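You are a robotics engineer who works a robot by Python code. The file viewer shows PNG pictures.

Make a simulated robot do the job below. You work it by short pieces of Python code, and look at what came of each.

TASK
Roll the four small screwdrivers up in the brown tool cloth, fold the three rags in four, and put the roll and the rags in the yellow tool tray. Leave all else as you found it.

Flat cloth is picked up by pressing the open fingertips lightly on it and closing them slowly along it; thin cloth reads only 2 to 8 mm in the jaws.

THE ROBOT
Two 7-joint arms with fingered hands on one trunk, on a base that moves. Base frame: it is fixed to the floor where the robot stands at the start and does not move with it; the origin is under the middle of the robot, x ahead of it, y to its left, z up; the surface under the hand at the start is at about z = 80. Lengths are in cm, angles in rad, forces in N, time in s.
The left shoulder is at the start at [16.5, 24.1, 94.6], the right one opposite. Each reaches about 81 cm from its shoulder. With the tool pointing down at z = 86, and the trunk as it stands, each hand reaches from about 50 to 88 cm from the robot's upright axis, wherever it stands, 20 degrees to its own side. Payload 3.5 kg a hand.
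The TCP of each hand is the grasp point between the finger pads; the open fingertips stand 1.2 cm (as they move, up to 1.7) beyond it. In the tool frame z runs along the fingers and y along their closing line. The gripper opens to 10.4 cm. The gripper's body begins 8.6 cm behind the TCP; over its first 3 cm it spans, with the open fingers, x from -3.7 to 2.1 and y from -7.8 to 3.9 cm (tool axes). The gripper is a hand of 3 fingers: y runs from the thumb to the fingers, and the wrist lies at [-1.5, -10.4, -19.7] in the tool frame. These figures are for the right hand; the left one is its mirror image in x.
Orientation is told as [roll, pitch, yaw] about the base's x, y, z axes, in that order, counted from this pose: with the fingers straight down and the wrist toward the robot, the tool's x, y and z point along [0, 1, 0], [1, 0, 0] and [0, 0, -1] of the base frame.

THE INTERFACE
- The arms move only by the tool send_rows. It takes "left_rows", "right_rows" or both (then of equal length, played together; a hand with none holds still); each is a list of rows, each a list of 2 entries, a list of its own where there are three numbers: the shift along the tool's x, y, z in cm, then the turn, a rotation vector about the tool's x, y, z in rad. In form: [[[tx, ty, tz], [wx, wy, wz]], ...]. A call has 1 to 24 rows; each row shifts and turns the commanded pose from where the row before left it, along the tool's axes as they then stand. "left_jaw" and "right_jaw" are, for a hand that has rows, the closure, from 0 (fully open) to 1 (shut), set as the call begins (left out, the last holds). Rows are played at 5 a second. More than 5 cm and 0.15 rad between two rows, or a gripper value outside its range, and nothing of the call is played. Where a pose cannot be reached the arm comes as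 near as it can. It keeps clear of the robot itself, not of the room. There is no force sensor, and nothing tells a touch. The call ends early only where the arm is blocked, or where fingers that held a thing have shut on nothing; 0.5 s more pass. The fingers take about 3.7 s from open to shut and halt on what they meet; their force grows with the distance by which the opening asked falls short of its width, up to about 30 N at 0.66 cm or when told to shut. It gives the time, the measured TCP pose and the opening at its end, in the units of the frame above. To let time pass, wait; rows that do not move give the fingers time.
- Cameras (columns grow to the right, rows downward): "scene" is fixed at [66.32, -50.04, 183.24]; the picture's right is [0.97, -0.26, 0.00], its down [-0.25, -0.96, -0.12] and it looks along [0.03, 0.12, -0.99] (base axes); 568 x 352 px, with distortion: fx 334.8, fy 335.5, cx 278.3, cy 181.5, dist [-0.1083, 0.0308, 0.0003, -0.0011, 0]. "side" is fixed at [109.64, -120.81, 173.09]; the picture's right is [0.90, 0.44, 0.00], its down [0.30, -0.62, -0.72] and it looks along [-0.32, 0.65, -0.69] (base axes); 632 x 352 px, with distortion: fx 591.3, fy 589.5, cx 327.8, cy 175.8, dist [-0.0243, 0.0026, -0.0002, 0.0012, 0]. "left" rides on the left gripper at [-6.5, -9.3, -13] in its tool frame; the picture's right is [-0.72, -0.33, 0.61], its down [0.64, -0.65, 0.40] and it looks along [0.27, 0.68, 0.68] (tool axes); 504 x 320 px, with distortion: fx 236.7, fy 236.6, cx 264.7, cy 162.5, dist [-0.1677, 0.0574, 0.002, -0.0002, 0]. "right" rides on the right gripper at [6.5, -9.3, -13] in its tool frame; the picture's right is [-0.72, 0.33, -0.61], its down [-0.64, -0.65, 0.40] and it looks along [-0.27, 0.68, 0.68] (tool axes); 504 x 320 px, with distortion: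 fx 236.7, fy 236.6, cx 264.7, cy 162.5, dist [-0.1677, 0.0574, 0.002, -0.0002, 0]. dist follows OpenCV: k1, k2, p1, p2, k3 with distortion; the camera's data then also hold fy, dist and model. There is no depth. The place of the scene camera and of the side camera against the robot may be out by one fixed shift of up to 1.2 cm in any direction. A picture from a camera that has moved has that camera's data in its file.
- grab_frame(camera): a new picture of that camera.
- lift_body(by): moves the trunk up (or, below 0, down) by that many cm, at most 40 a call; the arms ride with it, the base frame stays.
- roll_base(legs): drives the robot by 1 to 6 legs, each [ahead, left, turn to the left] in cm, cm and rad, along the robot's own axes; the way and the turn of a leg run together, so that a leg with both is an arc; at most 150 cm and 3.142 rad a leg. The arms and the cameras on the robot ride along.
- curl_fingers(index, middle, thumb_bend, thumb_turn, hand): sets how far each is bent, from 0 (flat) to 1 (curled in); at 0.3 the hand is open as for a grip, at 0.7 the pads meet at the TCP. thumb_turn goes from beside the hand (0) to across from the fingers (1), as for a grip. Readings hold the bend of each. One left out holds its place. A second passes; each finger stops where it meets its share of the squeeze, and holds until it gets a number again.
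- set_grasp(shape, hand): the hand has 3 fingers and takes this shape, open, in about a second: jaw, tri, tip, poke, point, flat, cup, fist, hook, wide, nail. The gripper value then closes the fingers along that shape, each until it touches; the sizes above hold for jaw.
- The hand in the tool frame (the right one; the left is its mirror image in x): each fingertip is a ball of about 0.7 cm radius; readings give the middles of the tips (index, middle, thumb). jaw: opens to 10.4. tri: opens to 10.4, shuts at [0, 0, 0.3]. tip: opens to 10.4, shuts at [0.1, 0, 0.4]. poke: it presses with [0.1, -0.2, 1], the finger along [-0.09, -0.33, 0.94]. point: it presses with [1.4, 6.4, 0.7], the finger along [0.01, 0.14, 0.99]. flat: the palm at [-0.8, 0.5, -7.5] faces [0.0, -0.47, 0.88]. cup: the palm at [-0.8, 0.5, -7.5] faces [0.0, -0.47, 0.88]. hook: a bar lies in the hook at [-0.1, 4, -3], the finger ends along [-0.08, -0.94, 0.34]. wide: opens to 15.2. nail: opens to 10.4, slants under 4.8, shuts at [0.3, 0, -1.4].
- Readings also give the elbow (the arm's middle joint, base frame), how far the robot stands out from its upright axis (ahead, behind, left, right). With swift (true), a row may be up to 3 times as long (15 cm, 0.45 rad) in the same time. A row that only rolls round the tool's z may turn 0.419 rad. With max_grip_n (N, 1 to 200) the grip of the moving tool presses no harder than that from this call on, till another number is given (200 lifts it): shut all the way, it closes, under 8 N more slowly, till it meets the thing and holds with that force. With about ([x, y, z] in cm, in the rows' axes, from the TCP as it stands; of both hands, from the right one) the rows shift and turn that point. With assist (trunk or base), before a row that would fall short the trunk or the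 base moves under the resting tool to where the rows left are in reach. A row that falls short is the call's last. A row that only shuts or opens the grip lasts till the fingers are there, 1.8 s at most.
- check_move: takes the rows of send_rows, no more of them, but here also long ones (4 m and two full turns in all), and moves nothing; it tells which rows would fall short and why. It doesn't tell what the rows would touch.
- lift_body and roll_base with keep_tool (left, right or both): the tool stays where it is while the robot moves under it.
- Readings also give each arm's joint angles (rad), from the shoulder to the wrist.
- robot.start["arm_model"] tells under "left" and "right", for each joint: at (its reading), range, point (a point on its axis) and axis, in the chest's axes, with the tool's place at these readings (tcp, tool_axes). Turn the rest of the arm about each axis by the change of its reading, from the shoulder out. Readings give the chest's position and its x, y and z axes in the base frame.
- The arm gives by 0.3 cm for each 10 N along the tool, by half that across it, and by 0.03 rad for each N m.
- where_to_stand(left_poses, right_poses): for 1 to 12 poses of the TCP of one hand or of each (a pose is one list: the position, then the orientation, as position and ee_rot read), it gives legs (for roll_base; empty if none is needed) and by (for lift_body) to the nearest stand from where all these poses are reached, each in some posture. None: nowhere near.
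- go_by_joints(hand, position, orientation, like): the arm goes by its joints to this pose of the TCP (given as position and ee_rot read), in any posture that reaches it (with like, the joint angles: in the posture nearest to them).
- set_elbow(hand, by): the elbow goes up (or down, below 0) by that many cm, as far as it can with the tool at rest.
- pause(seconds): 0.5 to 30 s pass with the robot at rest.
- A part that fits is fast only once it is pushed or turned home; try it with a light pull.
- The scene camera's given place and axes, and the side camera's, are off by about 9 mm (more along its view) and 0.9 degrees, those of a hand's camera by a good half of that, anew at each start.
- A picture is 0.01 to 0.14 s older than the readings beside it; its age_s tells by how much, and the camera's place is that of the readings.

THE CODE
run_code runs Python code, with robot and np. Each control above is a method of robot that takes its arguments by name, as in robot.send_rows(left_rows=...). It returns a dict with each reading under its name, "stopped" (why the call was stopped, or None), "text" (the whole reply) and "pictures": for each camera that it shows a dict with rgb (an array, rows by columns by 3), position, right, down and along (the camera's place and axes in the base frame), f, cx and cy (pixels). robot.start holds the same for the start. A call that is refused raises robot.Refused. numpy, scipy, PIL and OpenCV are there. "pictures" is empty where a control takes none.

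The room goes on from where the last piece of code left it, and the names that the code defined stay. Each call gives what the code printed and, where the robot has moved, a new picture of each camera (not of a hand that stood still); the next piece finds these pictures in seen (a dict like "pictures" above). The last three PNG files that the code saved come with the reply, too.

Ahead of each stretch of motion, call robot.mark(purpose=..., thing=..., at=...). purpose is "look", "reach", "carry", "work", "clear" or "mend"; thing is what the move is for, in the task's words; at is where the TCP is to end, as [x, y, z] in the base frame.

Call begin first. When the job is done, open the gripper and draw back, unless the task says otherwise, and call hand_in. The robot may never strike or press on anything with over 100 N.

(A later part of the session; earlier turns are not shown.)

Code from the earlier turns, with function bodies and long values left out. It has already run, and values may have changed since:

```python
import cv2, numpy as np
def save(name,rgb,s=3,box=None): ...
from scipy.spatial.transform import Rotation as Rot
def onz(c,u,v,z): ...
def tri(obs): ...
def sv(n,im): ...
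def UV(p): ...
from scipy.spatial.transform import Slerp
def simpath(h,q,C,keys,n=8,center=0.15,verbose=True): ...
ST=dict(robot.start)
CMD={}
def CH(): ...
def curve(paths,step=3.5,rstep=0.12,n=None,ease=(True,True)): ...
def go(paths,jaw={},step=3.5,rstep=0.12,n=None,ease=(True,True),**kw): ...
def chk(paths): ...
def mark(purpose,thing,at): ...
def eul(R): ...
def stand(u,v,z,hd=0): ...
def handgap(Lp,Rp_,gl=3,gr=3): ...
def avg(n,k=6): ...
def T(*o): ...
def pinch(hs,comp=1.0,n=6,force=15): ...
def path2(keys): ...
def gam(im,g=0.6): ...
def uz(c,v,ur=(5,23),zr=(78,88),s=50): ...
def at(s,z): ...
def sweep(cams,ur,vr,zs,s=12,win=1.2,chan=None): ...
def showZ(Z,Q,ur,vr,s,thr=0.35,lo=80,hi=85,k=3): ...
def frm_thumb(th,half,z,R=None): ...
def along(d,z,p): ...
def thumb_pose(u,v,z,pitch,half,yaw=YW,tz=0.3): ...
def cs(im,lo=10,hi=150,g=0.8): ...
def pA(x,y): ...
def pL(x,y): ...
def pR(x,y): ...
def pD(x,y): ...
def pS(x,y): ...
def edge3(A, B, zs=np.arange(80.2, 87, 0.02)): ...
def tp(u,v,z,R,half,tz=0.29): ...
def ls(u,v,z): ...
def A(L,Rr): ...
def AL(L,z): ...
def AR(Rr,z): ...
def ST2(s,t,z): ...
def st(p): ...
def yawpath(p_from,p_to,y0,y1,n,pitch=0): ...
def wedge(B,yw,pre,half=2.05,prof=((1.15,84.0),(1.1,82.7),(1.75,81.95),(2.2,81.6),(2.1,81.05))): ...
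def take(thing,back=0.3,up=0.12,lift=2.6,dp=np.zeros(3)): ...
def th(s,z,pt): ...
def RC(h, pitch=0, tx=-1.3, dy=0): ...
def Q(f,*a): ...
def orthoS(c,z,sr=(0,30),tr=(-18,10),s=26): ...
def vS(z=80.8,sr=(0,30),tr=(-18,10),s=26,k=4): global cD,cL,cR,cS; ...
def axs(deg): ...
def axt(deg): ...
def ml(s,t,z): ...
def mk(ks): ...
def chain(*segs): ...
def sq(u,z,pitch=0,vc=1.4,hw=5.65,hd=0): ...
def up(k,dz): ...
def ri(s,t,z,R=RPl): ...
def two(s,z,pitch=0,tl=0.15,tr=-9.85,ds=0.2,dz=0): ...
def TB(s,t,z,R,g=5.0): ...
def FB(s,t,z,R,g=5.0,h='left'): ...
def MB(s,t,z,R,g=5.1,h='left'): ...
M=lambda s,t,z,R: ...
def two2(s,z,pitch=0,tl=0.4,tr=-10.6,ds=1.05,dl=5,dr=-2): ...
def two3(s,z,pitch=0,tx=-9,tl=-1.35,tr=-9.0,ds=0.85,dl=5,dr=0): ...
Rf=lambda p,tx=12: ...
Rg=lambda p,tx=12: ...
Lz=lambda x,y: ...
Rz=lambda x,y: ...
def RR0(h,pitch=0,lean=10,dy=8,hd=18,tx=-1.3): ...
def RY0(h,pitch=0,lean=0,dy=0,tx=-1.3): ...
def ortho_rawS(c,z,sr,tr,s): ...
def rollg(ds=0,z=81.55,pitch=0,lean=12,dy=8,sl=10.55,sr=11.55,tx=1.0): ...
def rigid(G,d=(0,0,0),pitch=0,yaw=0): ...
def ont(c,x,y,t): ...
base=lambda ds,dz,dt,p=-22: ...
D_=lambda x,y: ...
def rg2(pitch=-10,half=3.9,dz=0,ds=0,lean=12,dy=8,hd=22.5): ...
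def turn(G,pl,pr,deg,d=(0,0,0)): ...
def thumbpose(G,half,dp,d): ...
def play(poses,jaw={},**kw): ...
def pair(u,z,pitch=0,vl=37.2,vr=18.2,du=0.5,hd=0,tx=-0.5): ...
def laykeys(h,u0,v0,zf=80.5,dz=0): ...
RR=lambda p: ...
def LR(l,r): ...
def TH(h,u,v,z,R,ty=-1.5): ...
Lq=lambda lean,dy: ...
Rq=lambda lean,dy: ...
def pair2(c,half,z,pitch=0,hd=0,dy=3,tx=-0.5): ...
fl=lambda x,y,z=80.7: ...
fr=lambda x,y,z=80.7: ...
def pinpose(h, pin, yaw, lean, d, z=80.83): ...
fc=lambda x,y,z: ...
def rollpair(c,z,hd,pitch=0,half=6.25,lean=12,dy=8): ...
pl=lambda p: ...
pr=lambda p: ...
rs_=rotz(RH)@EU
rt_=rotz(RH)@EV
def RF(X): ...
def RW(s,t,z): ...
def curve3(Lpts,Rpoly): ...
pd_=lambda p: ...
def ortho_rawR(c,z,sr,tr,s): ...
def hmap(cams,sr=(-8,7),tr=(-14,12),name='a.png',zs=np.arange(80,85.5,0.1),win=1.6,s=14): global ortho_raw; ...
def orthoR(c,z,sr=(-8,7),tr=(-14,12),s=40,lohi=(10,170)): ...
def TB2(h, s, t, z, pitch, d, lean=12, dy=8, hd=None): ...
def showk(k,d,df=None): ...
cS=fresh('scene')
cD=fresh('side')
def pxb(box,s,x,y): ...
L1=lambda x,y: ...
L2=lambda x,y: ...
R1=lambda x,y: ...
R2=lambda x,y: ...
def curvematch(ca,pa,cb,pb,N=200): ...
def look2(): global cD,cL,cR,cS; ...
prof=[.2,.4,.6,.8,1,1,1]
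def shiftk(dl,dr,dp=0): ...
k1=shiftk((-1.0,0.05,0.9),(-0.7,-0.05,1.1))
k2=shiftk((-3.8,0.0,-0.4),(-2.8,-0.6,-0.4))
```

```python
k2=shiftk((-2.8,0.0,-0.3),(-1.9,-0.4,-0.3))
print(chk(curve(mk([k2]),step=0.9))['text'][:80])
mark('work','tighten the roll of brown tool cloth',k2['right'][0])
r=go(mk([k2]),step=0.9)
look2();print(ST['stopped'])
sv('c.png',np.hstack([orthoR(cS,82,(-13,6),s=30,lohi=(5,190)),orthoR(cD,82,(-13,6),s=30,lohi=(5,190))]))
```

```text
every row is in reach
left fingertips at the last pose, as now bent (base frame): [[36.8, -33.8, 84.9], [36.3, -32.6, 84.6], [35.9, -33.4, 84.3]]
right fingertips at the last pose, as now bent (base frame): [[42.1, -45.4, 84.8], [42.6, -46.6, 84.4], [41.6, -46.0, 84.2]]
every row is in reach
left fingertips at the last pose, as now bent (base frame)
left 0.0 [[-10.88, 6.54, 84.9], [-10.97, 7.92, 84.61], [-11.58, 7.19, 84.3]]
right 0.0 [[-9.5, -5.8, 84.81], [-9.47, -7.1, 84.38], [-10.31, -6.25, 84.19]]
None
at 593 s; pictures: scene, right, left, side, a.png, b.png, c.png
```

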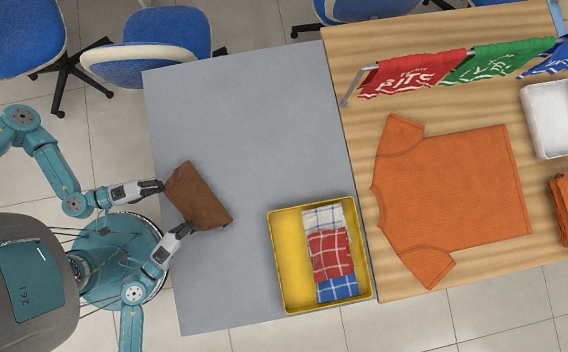

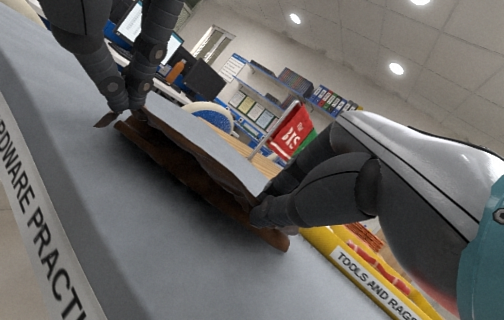

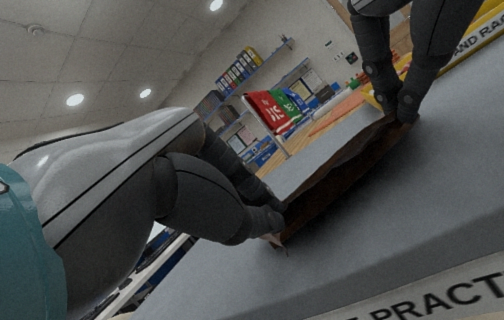

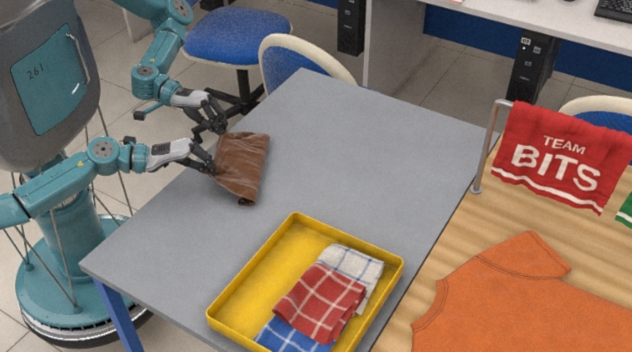

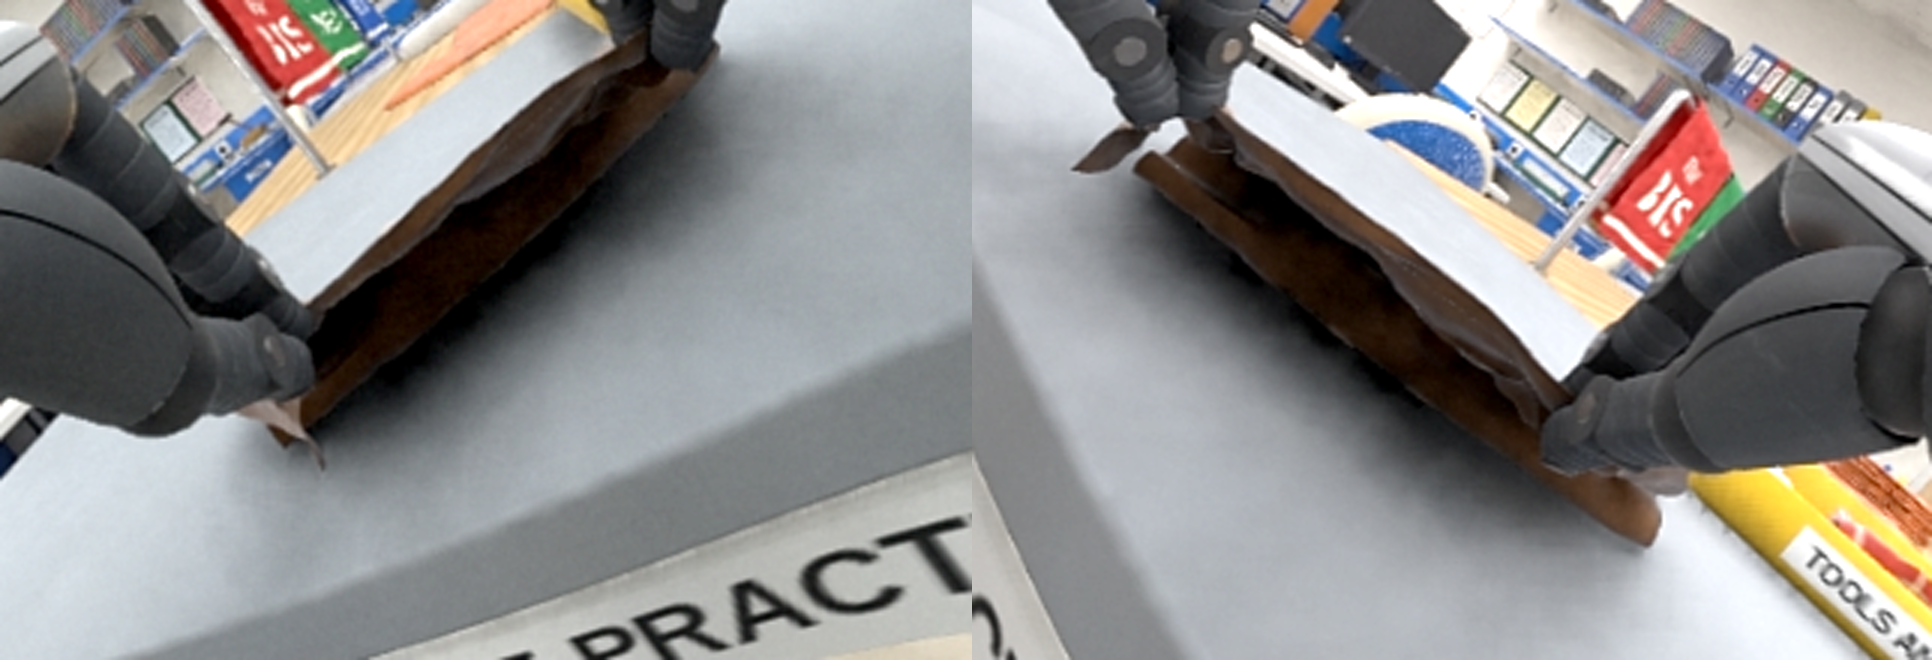

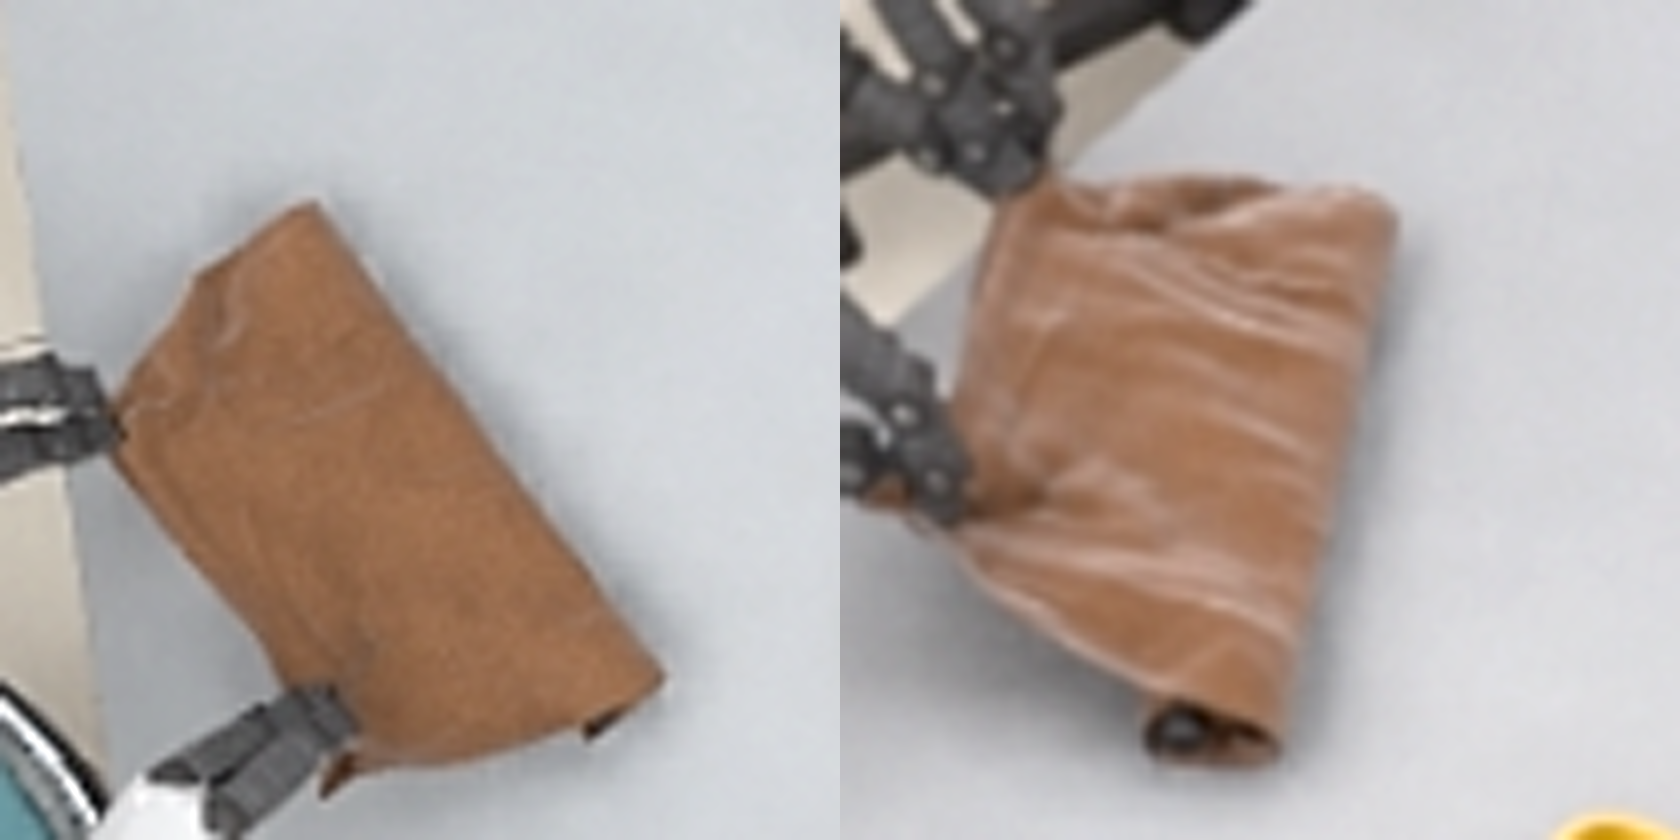

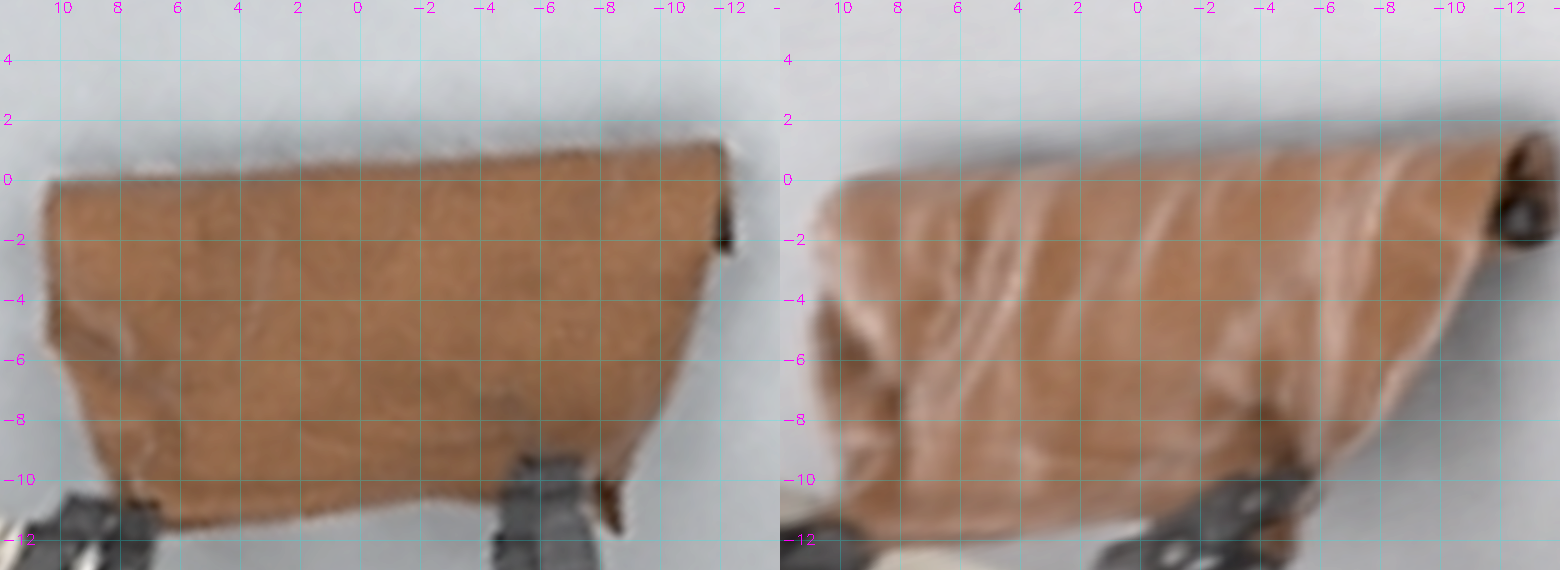

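```python
cL=avg('left',12);cR=avg('right',12);cD=avg('side',12)
save('a.png',cs(cL['rgb'],3,70,0.7),6,(240,95,450,280))
save('b.png',cs(cR['rgb'],3,110,0.7),6,(85,95,320,270))
save('c.png',cs(cD['rgb'],5,170),20,(222,180,268,215))
```

```text
at 593 s; pictures: a.png, b.png, c.png
```

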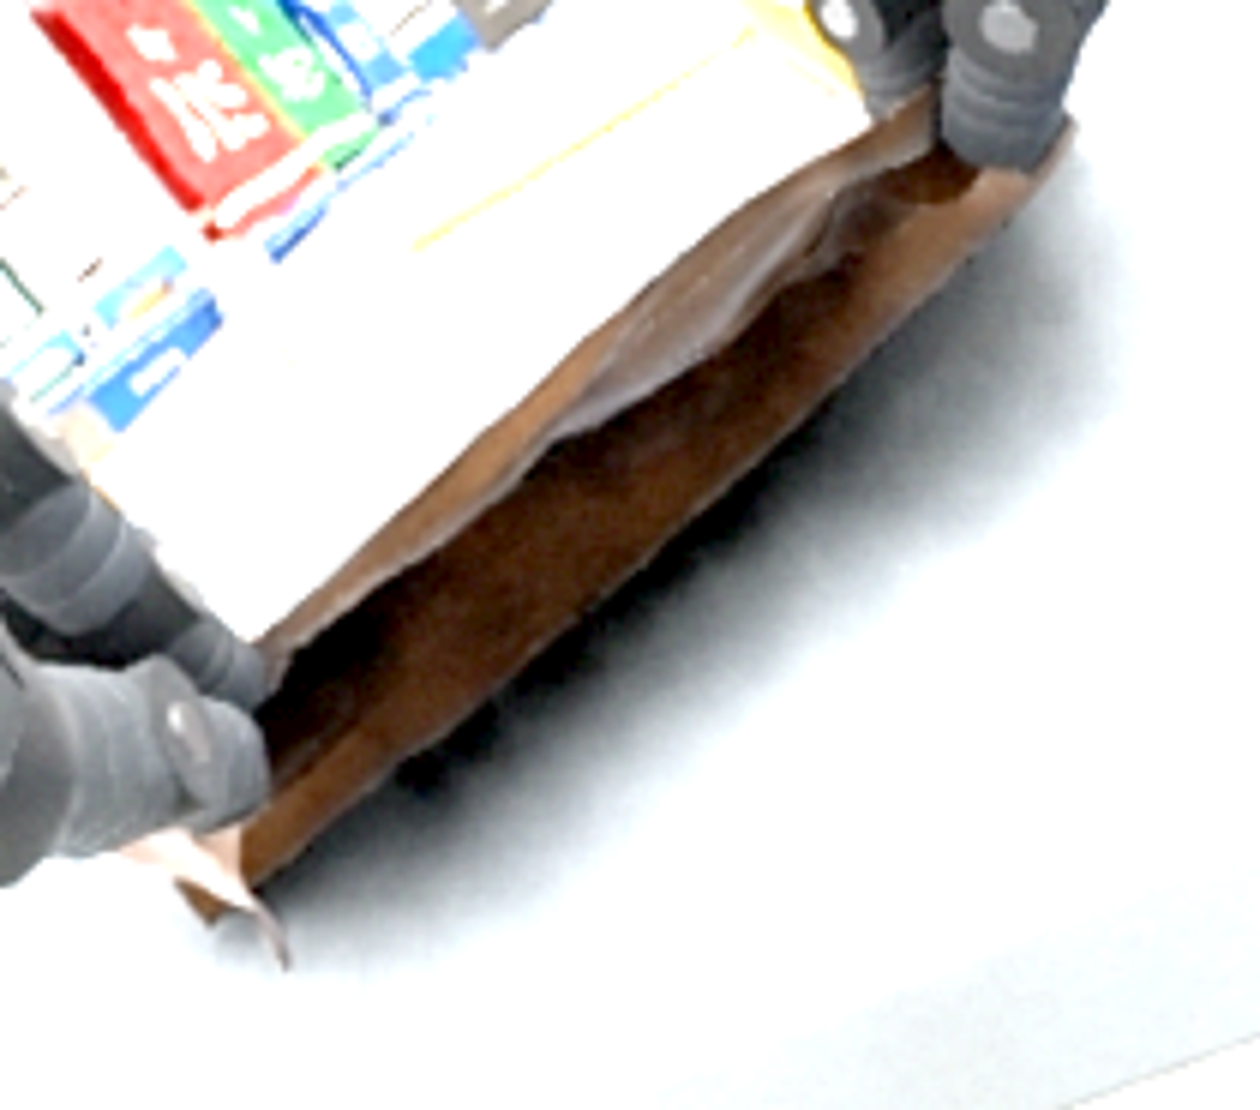

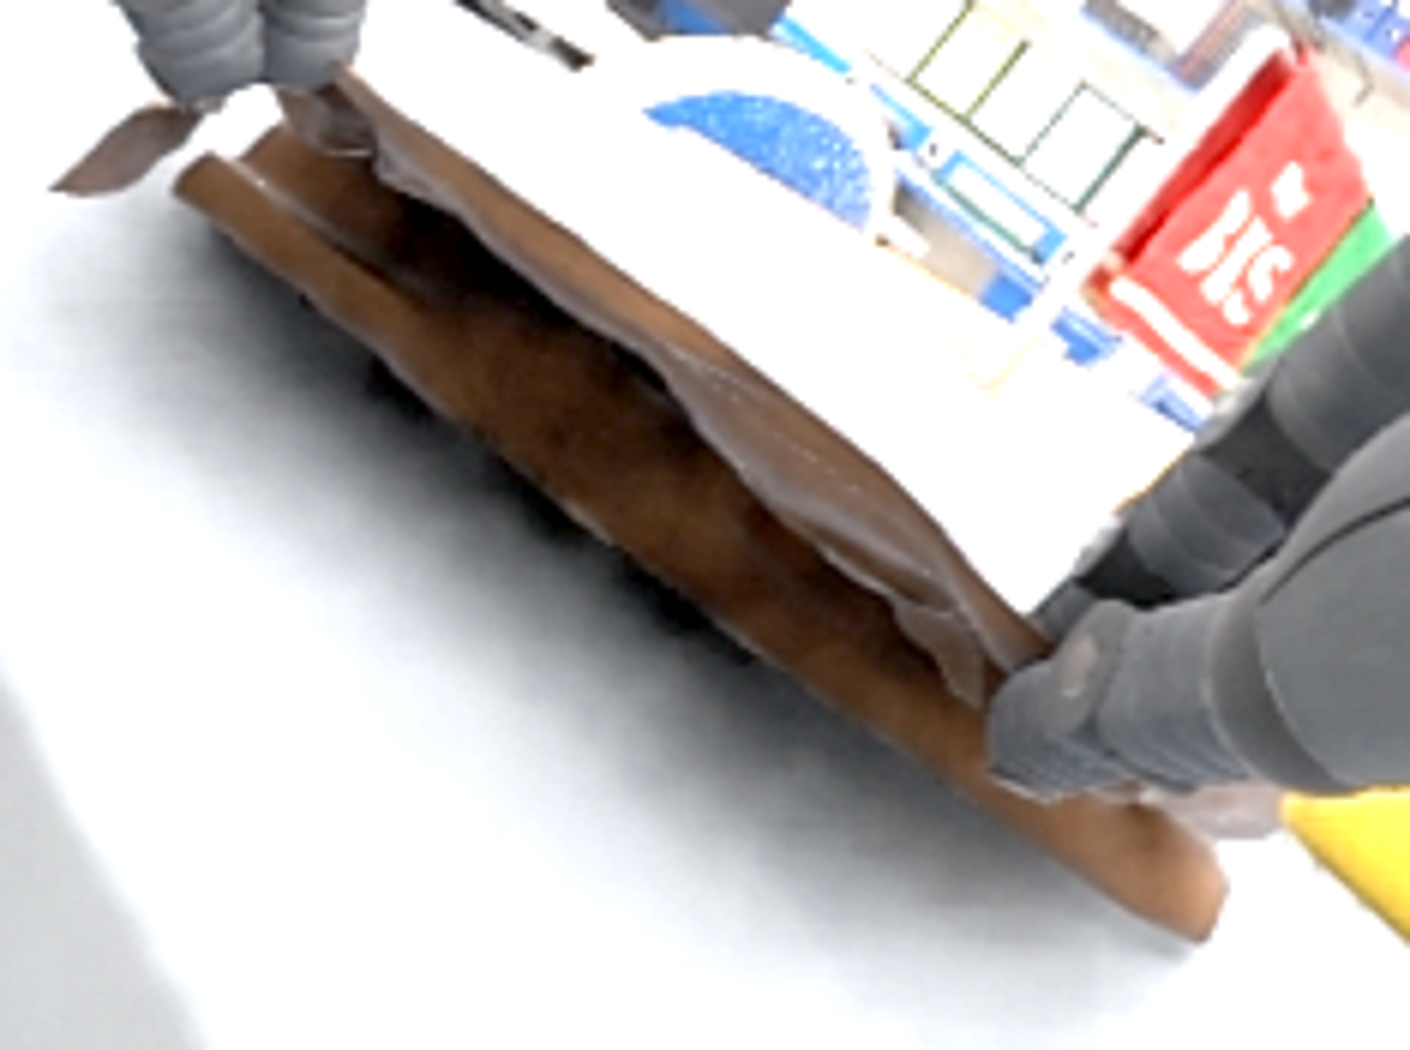

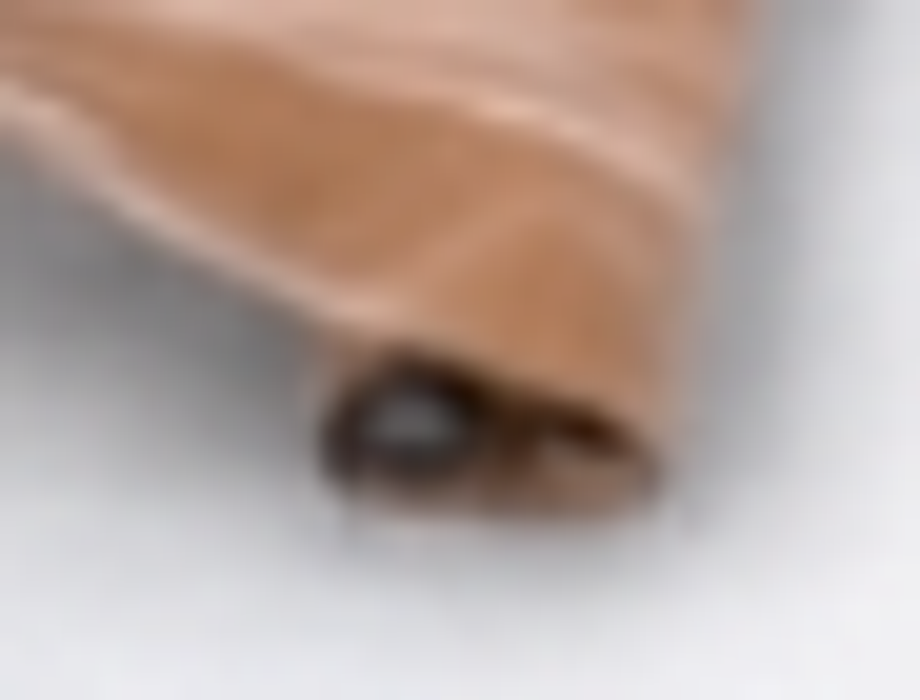

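```python
L1=lambda x,y:pxb((240,95),6,x,y); R1=lambda x,y:pxb((85,95),6,x,y)
for z in (80.5,80.8):
    print(z,[RF(onz(cL,*L1(*p),z)).tolist() for p in [(255,885),(400,760),(600,600),(800,420),(1000,230),(1072,130)]])
    print(z,[RF(onz(cR,*R1(*p),z)).tolist() for p in [(175,192),(300,290),(500,455),(700,610),(900,750),(1100,890),(1200,940)]])
X,e=tri([(cL,*L1(1072,128)),(cR,*R1(1200,940))]);print('right rear corner',RF(X),e)
X,e=tri([(cL,*L1(287,968)),(cR,*R1(52,190))]);print('left tail corner',RF(X),e)
X,e=tri([(cL,*L1(212,925)),(cR,*R1(175,192))]);print('left rear corner',RF(X),e)
Z,Qq=hmap([cS,cD],sr=(-13,5),tr=(-14,12),name='c.png')
```

```text
80.5 [[-5.86, 8.58, 80.5], [-5.36, 5.48, 80.5], [-5.27, 1.24, 80.5], [-4.68, -3.5, 80.5], [-3.85, -8.98, 80.5], [-2.23, -12.36, 80.5]]
80.5 [[-5.74, 9.82, 80.5], [-5.34, 7.18, 80.5], [-5.11, 2.79, 80.5], [-4.71, -1.37, 80.5], [-3.9, -5.47, 80.5], [-3.23, -9.88, 80.5], [-2.03, -12.27, 80.5]]
80.8 [[-6.6, 8.44, 80.8], [-6.12, 5.45, 80.8], [-6.04, 1.35, 80.8], [-5.46, -3.23, 80.8], [-4.66, -8.52, 80.8], [-3.09, -11.79, 80.8]]
80.8 [[-6.51, 9.34, 80.8], [-6.13, 6.79, 80.8], [-5.91, 2.55, 80.8], [-5.51, -1.45, 80.8], [-4.74, -5.41, 80.8], [-4.09, -9.66, 80.8], [-2.93, -11.96, 80.8]]
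right rear corner [ -2.79 -12.01  80.74] [0.01, 0.01]
left tail corner [-11.04   7.98  81.47] [0.02, 0.02]
left rear corner [-6.44  9.4  80.7 ] [0.07, 0.07]
at 593 s; pictures: c.png
```

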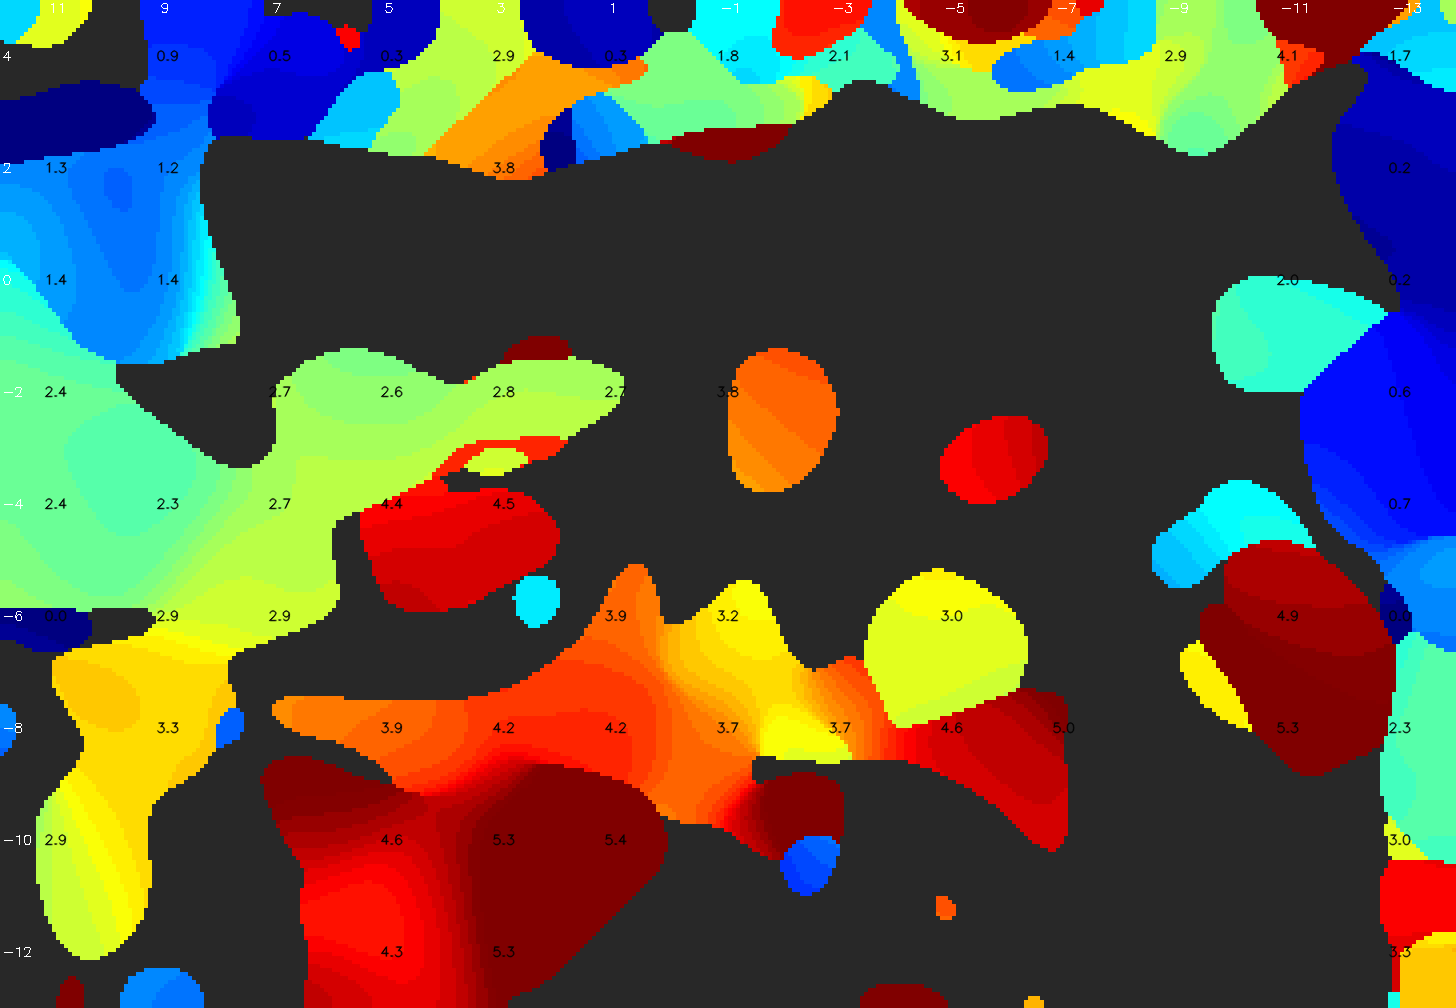

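```python
def G2(z,pitch=0,sl=-3.0,sr=-1.6,tl=5.8,tr=-8.0,hd=28,lean=12,dy=8,tx=-0.5):
    return {'left':(RW(sl,tl,z),RR0('left',pitch,lean,dy,hd,tx)),'right':(RW(sr,tr,z),RR0('right',pitch,lean,dy,hd,tx))}
g=G2(81.4);showk(g,4.4);print(handgap(g['left'],g['right'],4.4,4.4),UV((g['left'][0]+g['right'][0])/2))
for nm,C in (('now',CH()),('-40,-15,8',stand(-40,-15,117,8)),('-37,-13,0',stand(-37,-13,117,0)),('-37,-18,8',stand(-37,-18,117,8))):
    print(nm)
    for h in ('left','right'):
        ks=[G2(87,-10),g,G2(89,-10),rollpair((37,-25),89,0,-15,6.95),rollpair((33.5,-25),83,0,-5,6.95)]
        q,res=simpath(h,np.array(ST[h+'_joint angles']),C,[(str(i),)+k[h] for i,k in enumerate(ks)],verbose=False);print('  ',h,np.round(res,2).tolist())
```

```text
left [[1.35, 4.85, 81.33], [1.47, 6.51, 80.98], [-7.38, 6.02, 80.94], [-13.04, 2.76, 95.1], [-13.72, 12.04, 99.97]]
   right [[2.58, -6.46, 81.33], [2.93, -8.08, 80.98], [-5.91, -8.83, 80.94], [-11.96, -6.39, 95.1], [-11.35, -15.67, 99.97]]
(4.0, 13, 13) [11.35 -1.94 81.4 ]
now
   left [[0.0, 0.42], [0.0, 0.69], [0.0, 0.64], [12.51, 0.07], [12.1, 0.05]]
   right [[0.0, 0.6], [0.0, 0.74], [0.0, 0.76], [0.0, 0.7], [0.0, 0.66]]
-40,-15,8
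   left [[0.0, 0.32], [0.0, 0.36], [0.0, 0.31], [9.65, 0.06], [9.59, 0.12]]
   right [[0.0, 0.58], [0.0, 0.79], [0.0, 0.74], [0.0, 0.77], [0.0, 0.99]]
-37,-13,0
   left [[0.0, 0.13], [0.0, 0.14], [0.0, 0.09], [0.0, 0.23], [0.0, 0.22]]
   right [[0.0, 0.57], [0.0, 0.7], [0.0, 0.71], [0.0, 0.77], [0.0, 0.87]]
-37,-18,8
   left [[0.0, 0.21], [0.0, 0.23], [0.0, 0.18], [2.1, 0.11], [2.61, 0.11]]
   right [[0.0, 0.57], [0.0, 0.73], [0.0, 0.68], [0.0, 0.7], [0.0, 1.03]]
at 593 s; pictures: none, as the robot has not moved
```

```python
k1=shiftk((0.8,0.2,-1.6),(0.7,-0.2,-1.5))
mark('work','lay the loose end of the brown tool cloth down',k1['right'][0])
r=go(mk([k1]),step=1.0)
k2=shiftk((-0.9,0,0.7),(-0.9,0,0.7));k3=shiftk((-1.0,0,2.6),(-1.0,0,2.6))
kg=G2(87.2,-8)
km={h:((k3[h][0]+kg[h][0])/2+np.array([0,0,1.3]),Slerp([0,1],Rot.from_matrix([CMD[h][1],kg[h][1]]))(0.55).as_matrix()) for h in kg}
P=chain((mk([k2]),dict(n=4,ease=(False,False))),(mk([k3,km,kg]),dict(step=1.6,rstep=0.11,ease=(False,True))))
print(len(P['left']),min(handgap(a,b,4,4)[0] for a,b in zip(P['left'],P['right'])))
for i in range(len(P['left'])):
    d=min(0.75+1.4*(0.2*(i+1)+0.26),5.2)
    print(i,[RF(P[h][i][0]+P[h][i][1]@np.array([0,-d,0.3])).tolist() for h in P])
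ok='every row' in chk(P)['text']
```

```text
13 3.9
0 [[-11.58, 7.35, 82.45], [-10.58, -6.65, 82.25]]
1 [[-12.01, 7.38, 82.44], [-11.01, -6.68, 82.24]]
2 [[-12.44, 7.42, 82.43], [-11.44, -6.72, 82.23]]
3 [[-12.88, 7.46, 82.42], [-11.88, -6.76, 82.22]]
4 [[-13.18, 7.5, 83.84], [-12.18, -6.8, 83.63]]
5 [[-13.09, 7.47, 84.62], [-12.07, -6.91, 84.45]]
6 [[-12.18, 7.25, 85.39], [-11.09, -7.21, 85.26]]
7 [[-10.97, 6.95, 86.01], [-9.79, -7.59, 85.91]]
8 [[-9.95, 6.7, 86.26], [-8.68, -7.93, 86.16]]
9 [[-8.97, 6.45, 86.36], [-7.63, -8.26, 86.29]]
10 [[-8.14, 6.24, 86.32], [-6.73, -8.55, 86.29]]
11 [[-7.69, 6.11, 86.19], [-6.23, -8.77, 86.18]]
12 [[-7.62, 6.05, 86.08], [-6.14, -8.89, 86.08]]
every row is in reach
left fingertips at the last pose, as now bent (base frame): [[45.0, -32.3, 86.9], [44.2, -31.2, 86.7], [43.9, -32.1, 86.7]]
right fingertips at the last pose, as now bent (base frame): [[50.8, -44.1, 86.9], [51.1, -45.4, 86.6], [49.9, -45.0, 86.7]]
at 594 s; pictures: scene, right, left, side
```

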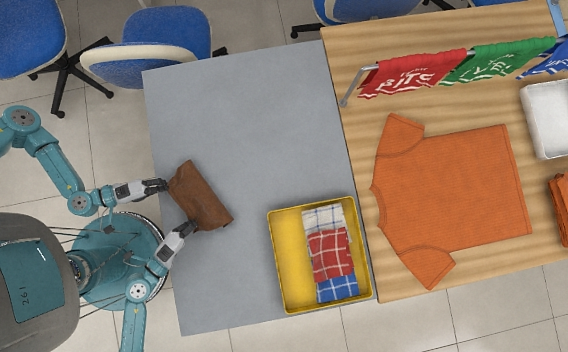

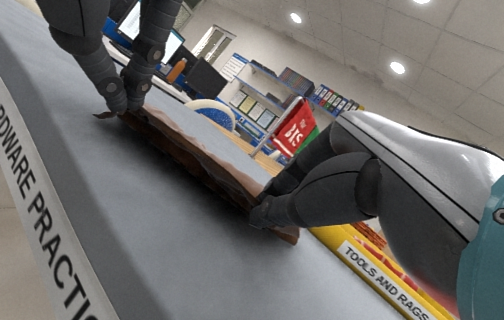

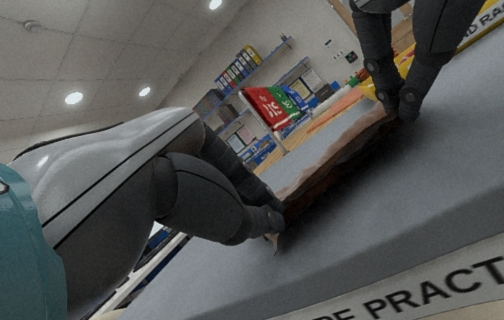

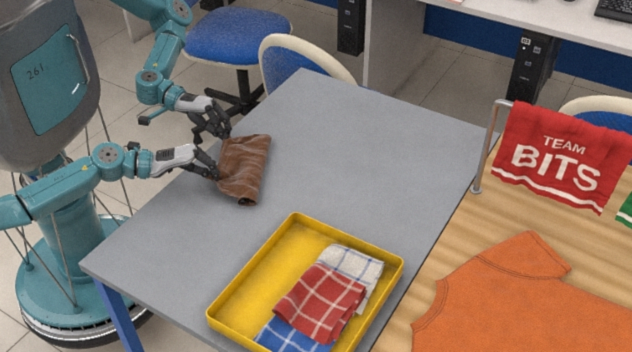

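```python
k2=shiftk((-2.1,0,0.6),(-2.1,0,0.6));k3=shiftk((-2.0,0,2.6),(-2.0,0,2.6))
km={h:((k3[h][0]+kg[h][0])/2+np.array([0,0,1.3]),Slerp([0,1],Rot.from_matrix([CMD[h][1],kg[h][1]]))(0.55).as_matrix()) for h in kg}
P=chain((mk([k2]),dict(n=5,ease=(False,False))),(mk([k3,km,kg]),dict(step=1.6,rstep=0.11,ease=(False,True))))
if 'every row' in chk(P)['text']:
    mark('reach','the roll',kg['right'][0])
    r=play(P,{'left':0.25,'right':0.35})
    look2();print(ST['stopped'])
    sv('c.png',np.hstack([orthoR(cL,81.5,(-13,6),s=30,lohi=(5,150)),orthoR(cR,81.5,(-13,6),s=30,lohi=(5,190))]))
```

```text
every row is in reach
left fingertips at the last pose, as now bent (base frame): [[45.0, -32.3, 86.9], [44.2, -31.2, 86.6], [43.9, -32.1, 86.7]]
right fingertips at the last pose, as now bent (base frame): [[50.8, -44.1, 86.9], [51.1, -45.4, 86.6], [49.9, -45.0, 86.7]]
left 7.71 [[1.62, 4.81, 87.76], [1.81, 6.5, 87.52], [-7.46, 6.01, 86.15]]
right 6.61 [[2.26, -6.5, 87.72], [2.63, -8.11, 87.43], [-5.55, -8.8, 86.24]]
None
at 598 s; pictures: scene, right, left, side, a.png, b.png, c.png
```

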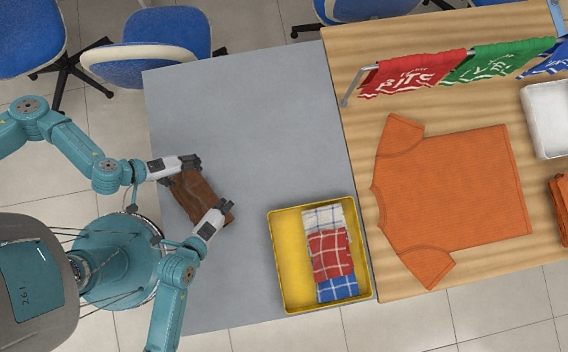

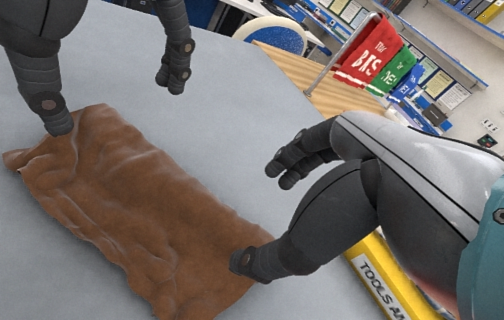

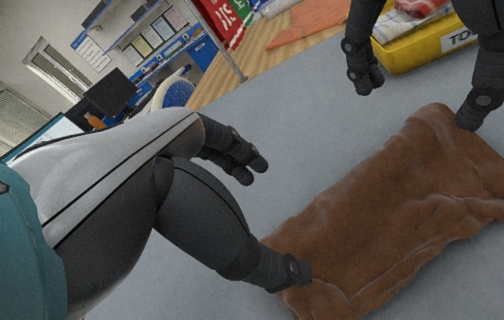

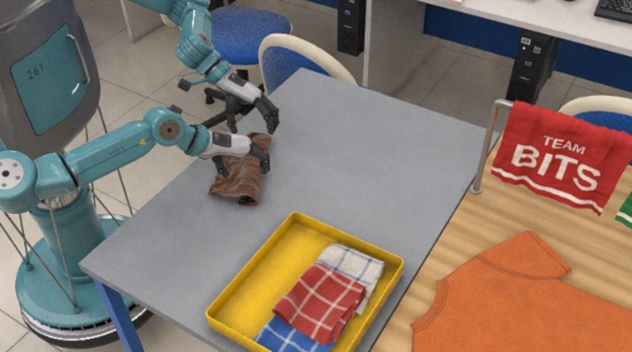

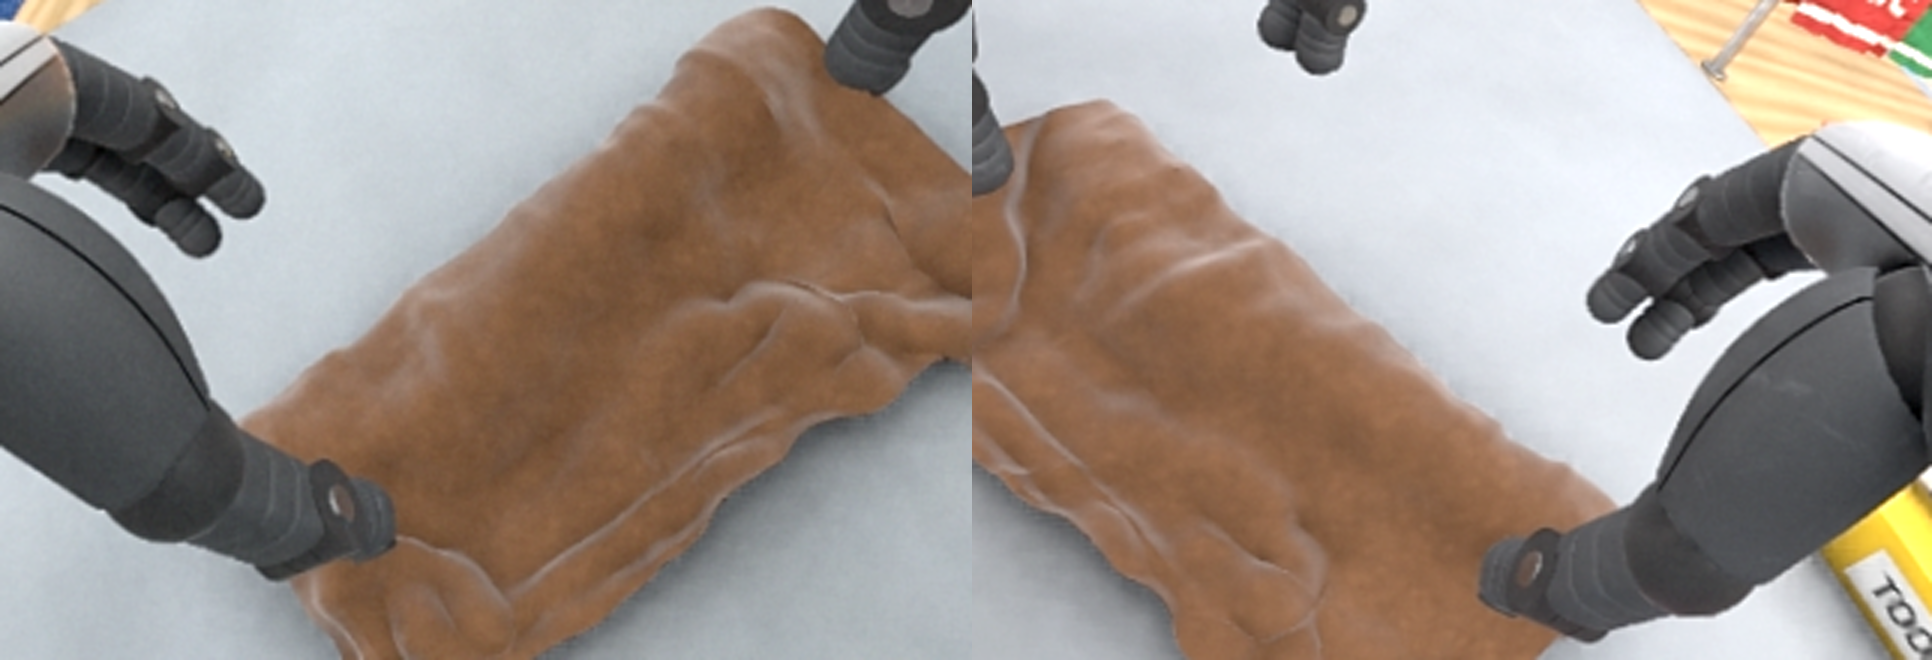

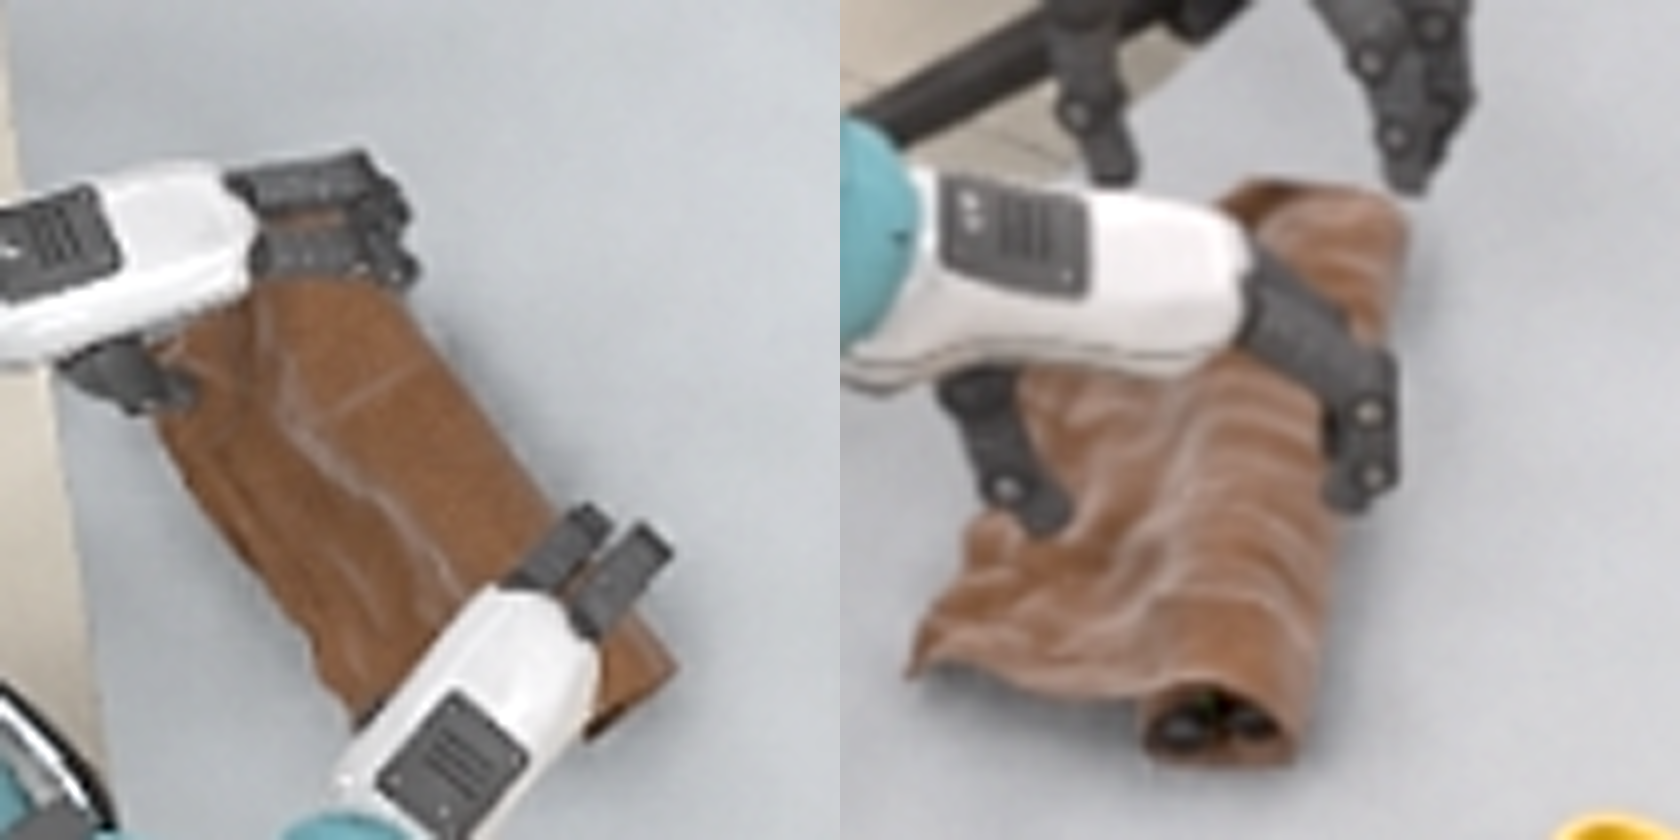

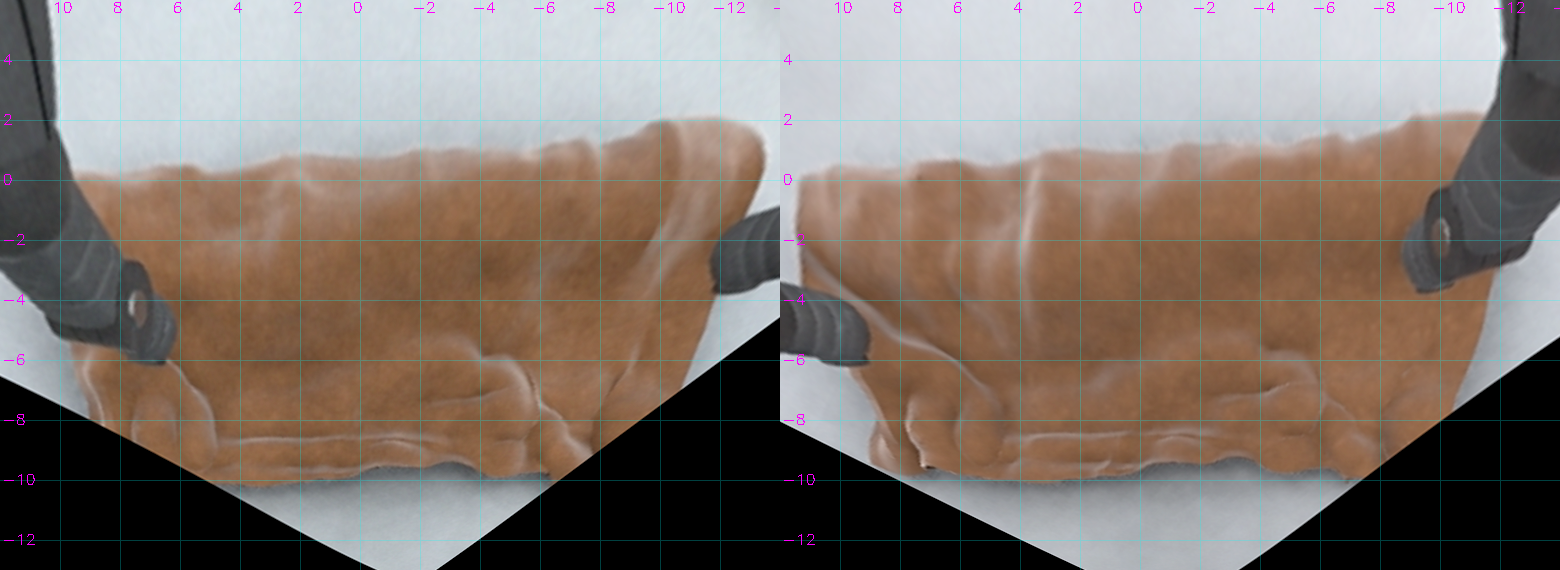

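```python
cL=avg('left',12);cR=avg('right',12)
Z,Qq=hmap([cL,cR],sr=(-13,4),tr=(-14,12),name='a.png',win=1.3)
cD=avg('side',12);cS=avg('scene',12)
save('b.png',cs(cD['rgb'],5,170),16,(200,165,275,215))
sv('c.png',np.hstack([orthoR(cS,82,(-13,6),s=30,lohi=(5,190)),orthoR(cD,82,(-13,6),s=30,lohi=(5,190))]))
```

```text
at 598 s; pictures: a.png, b.png, c.png
```

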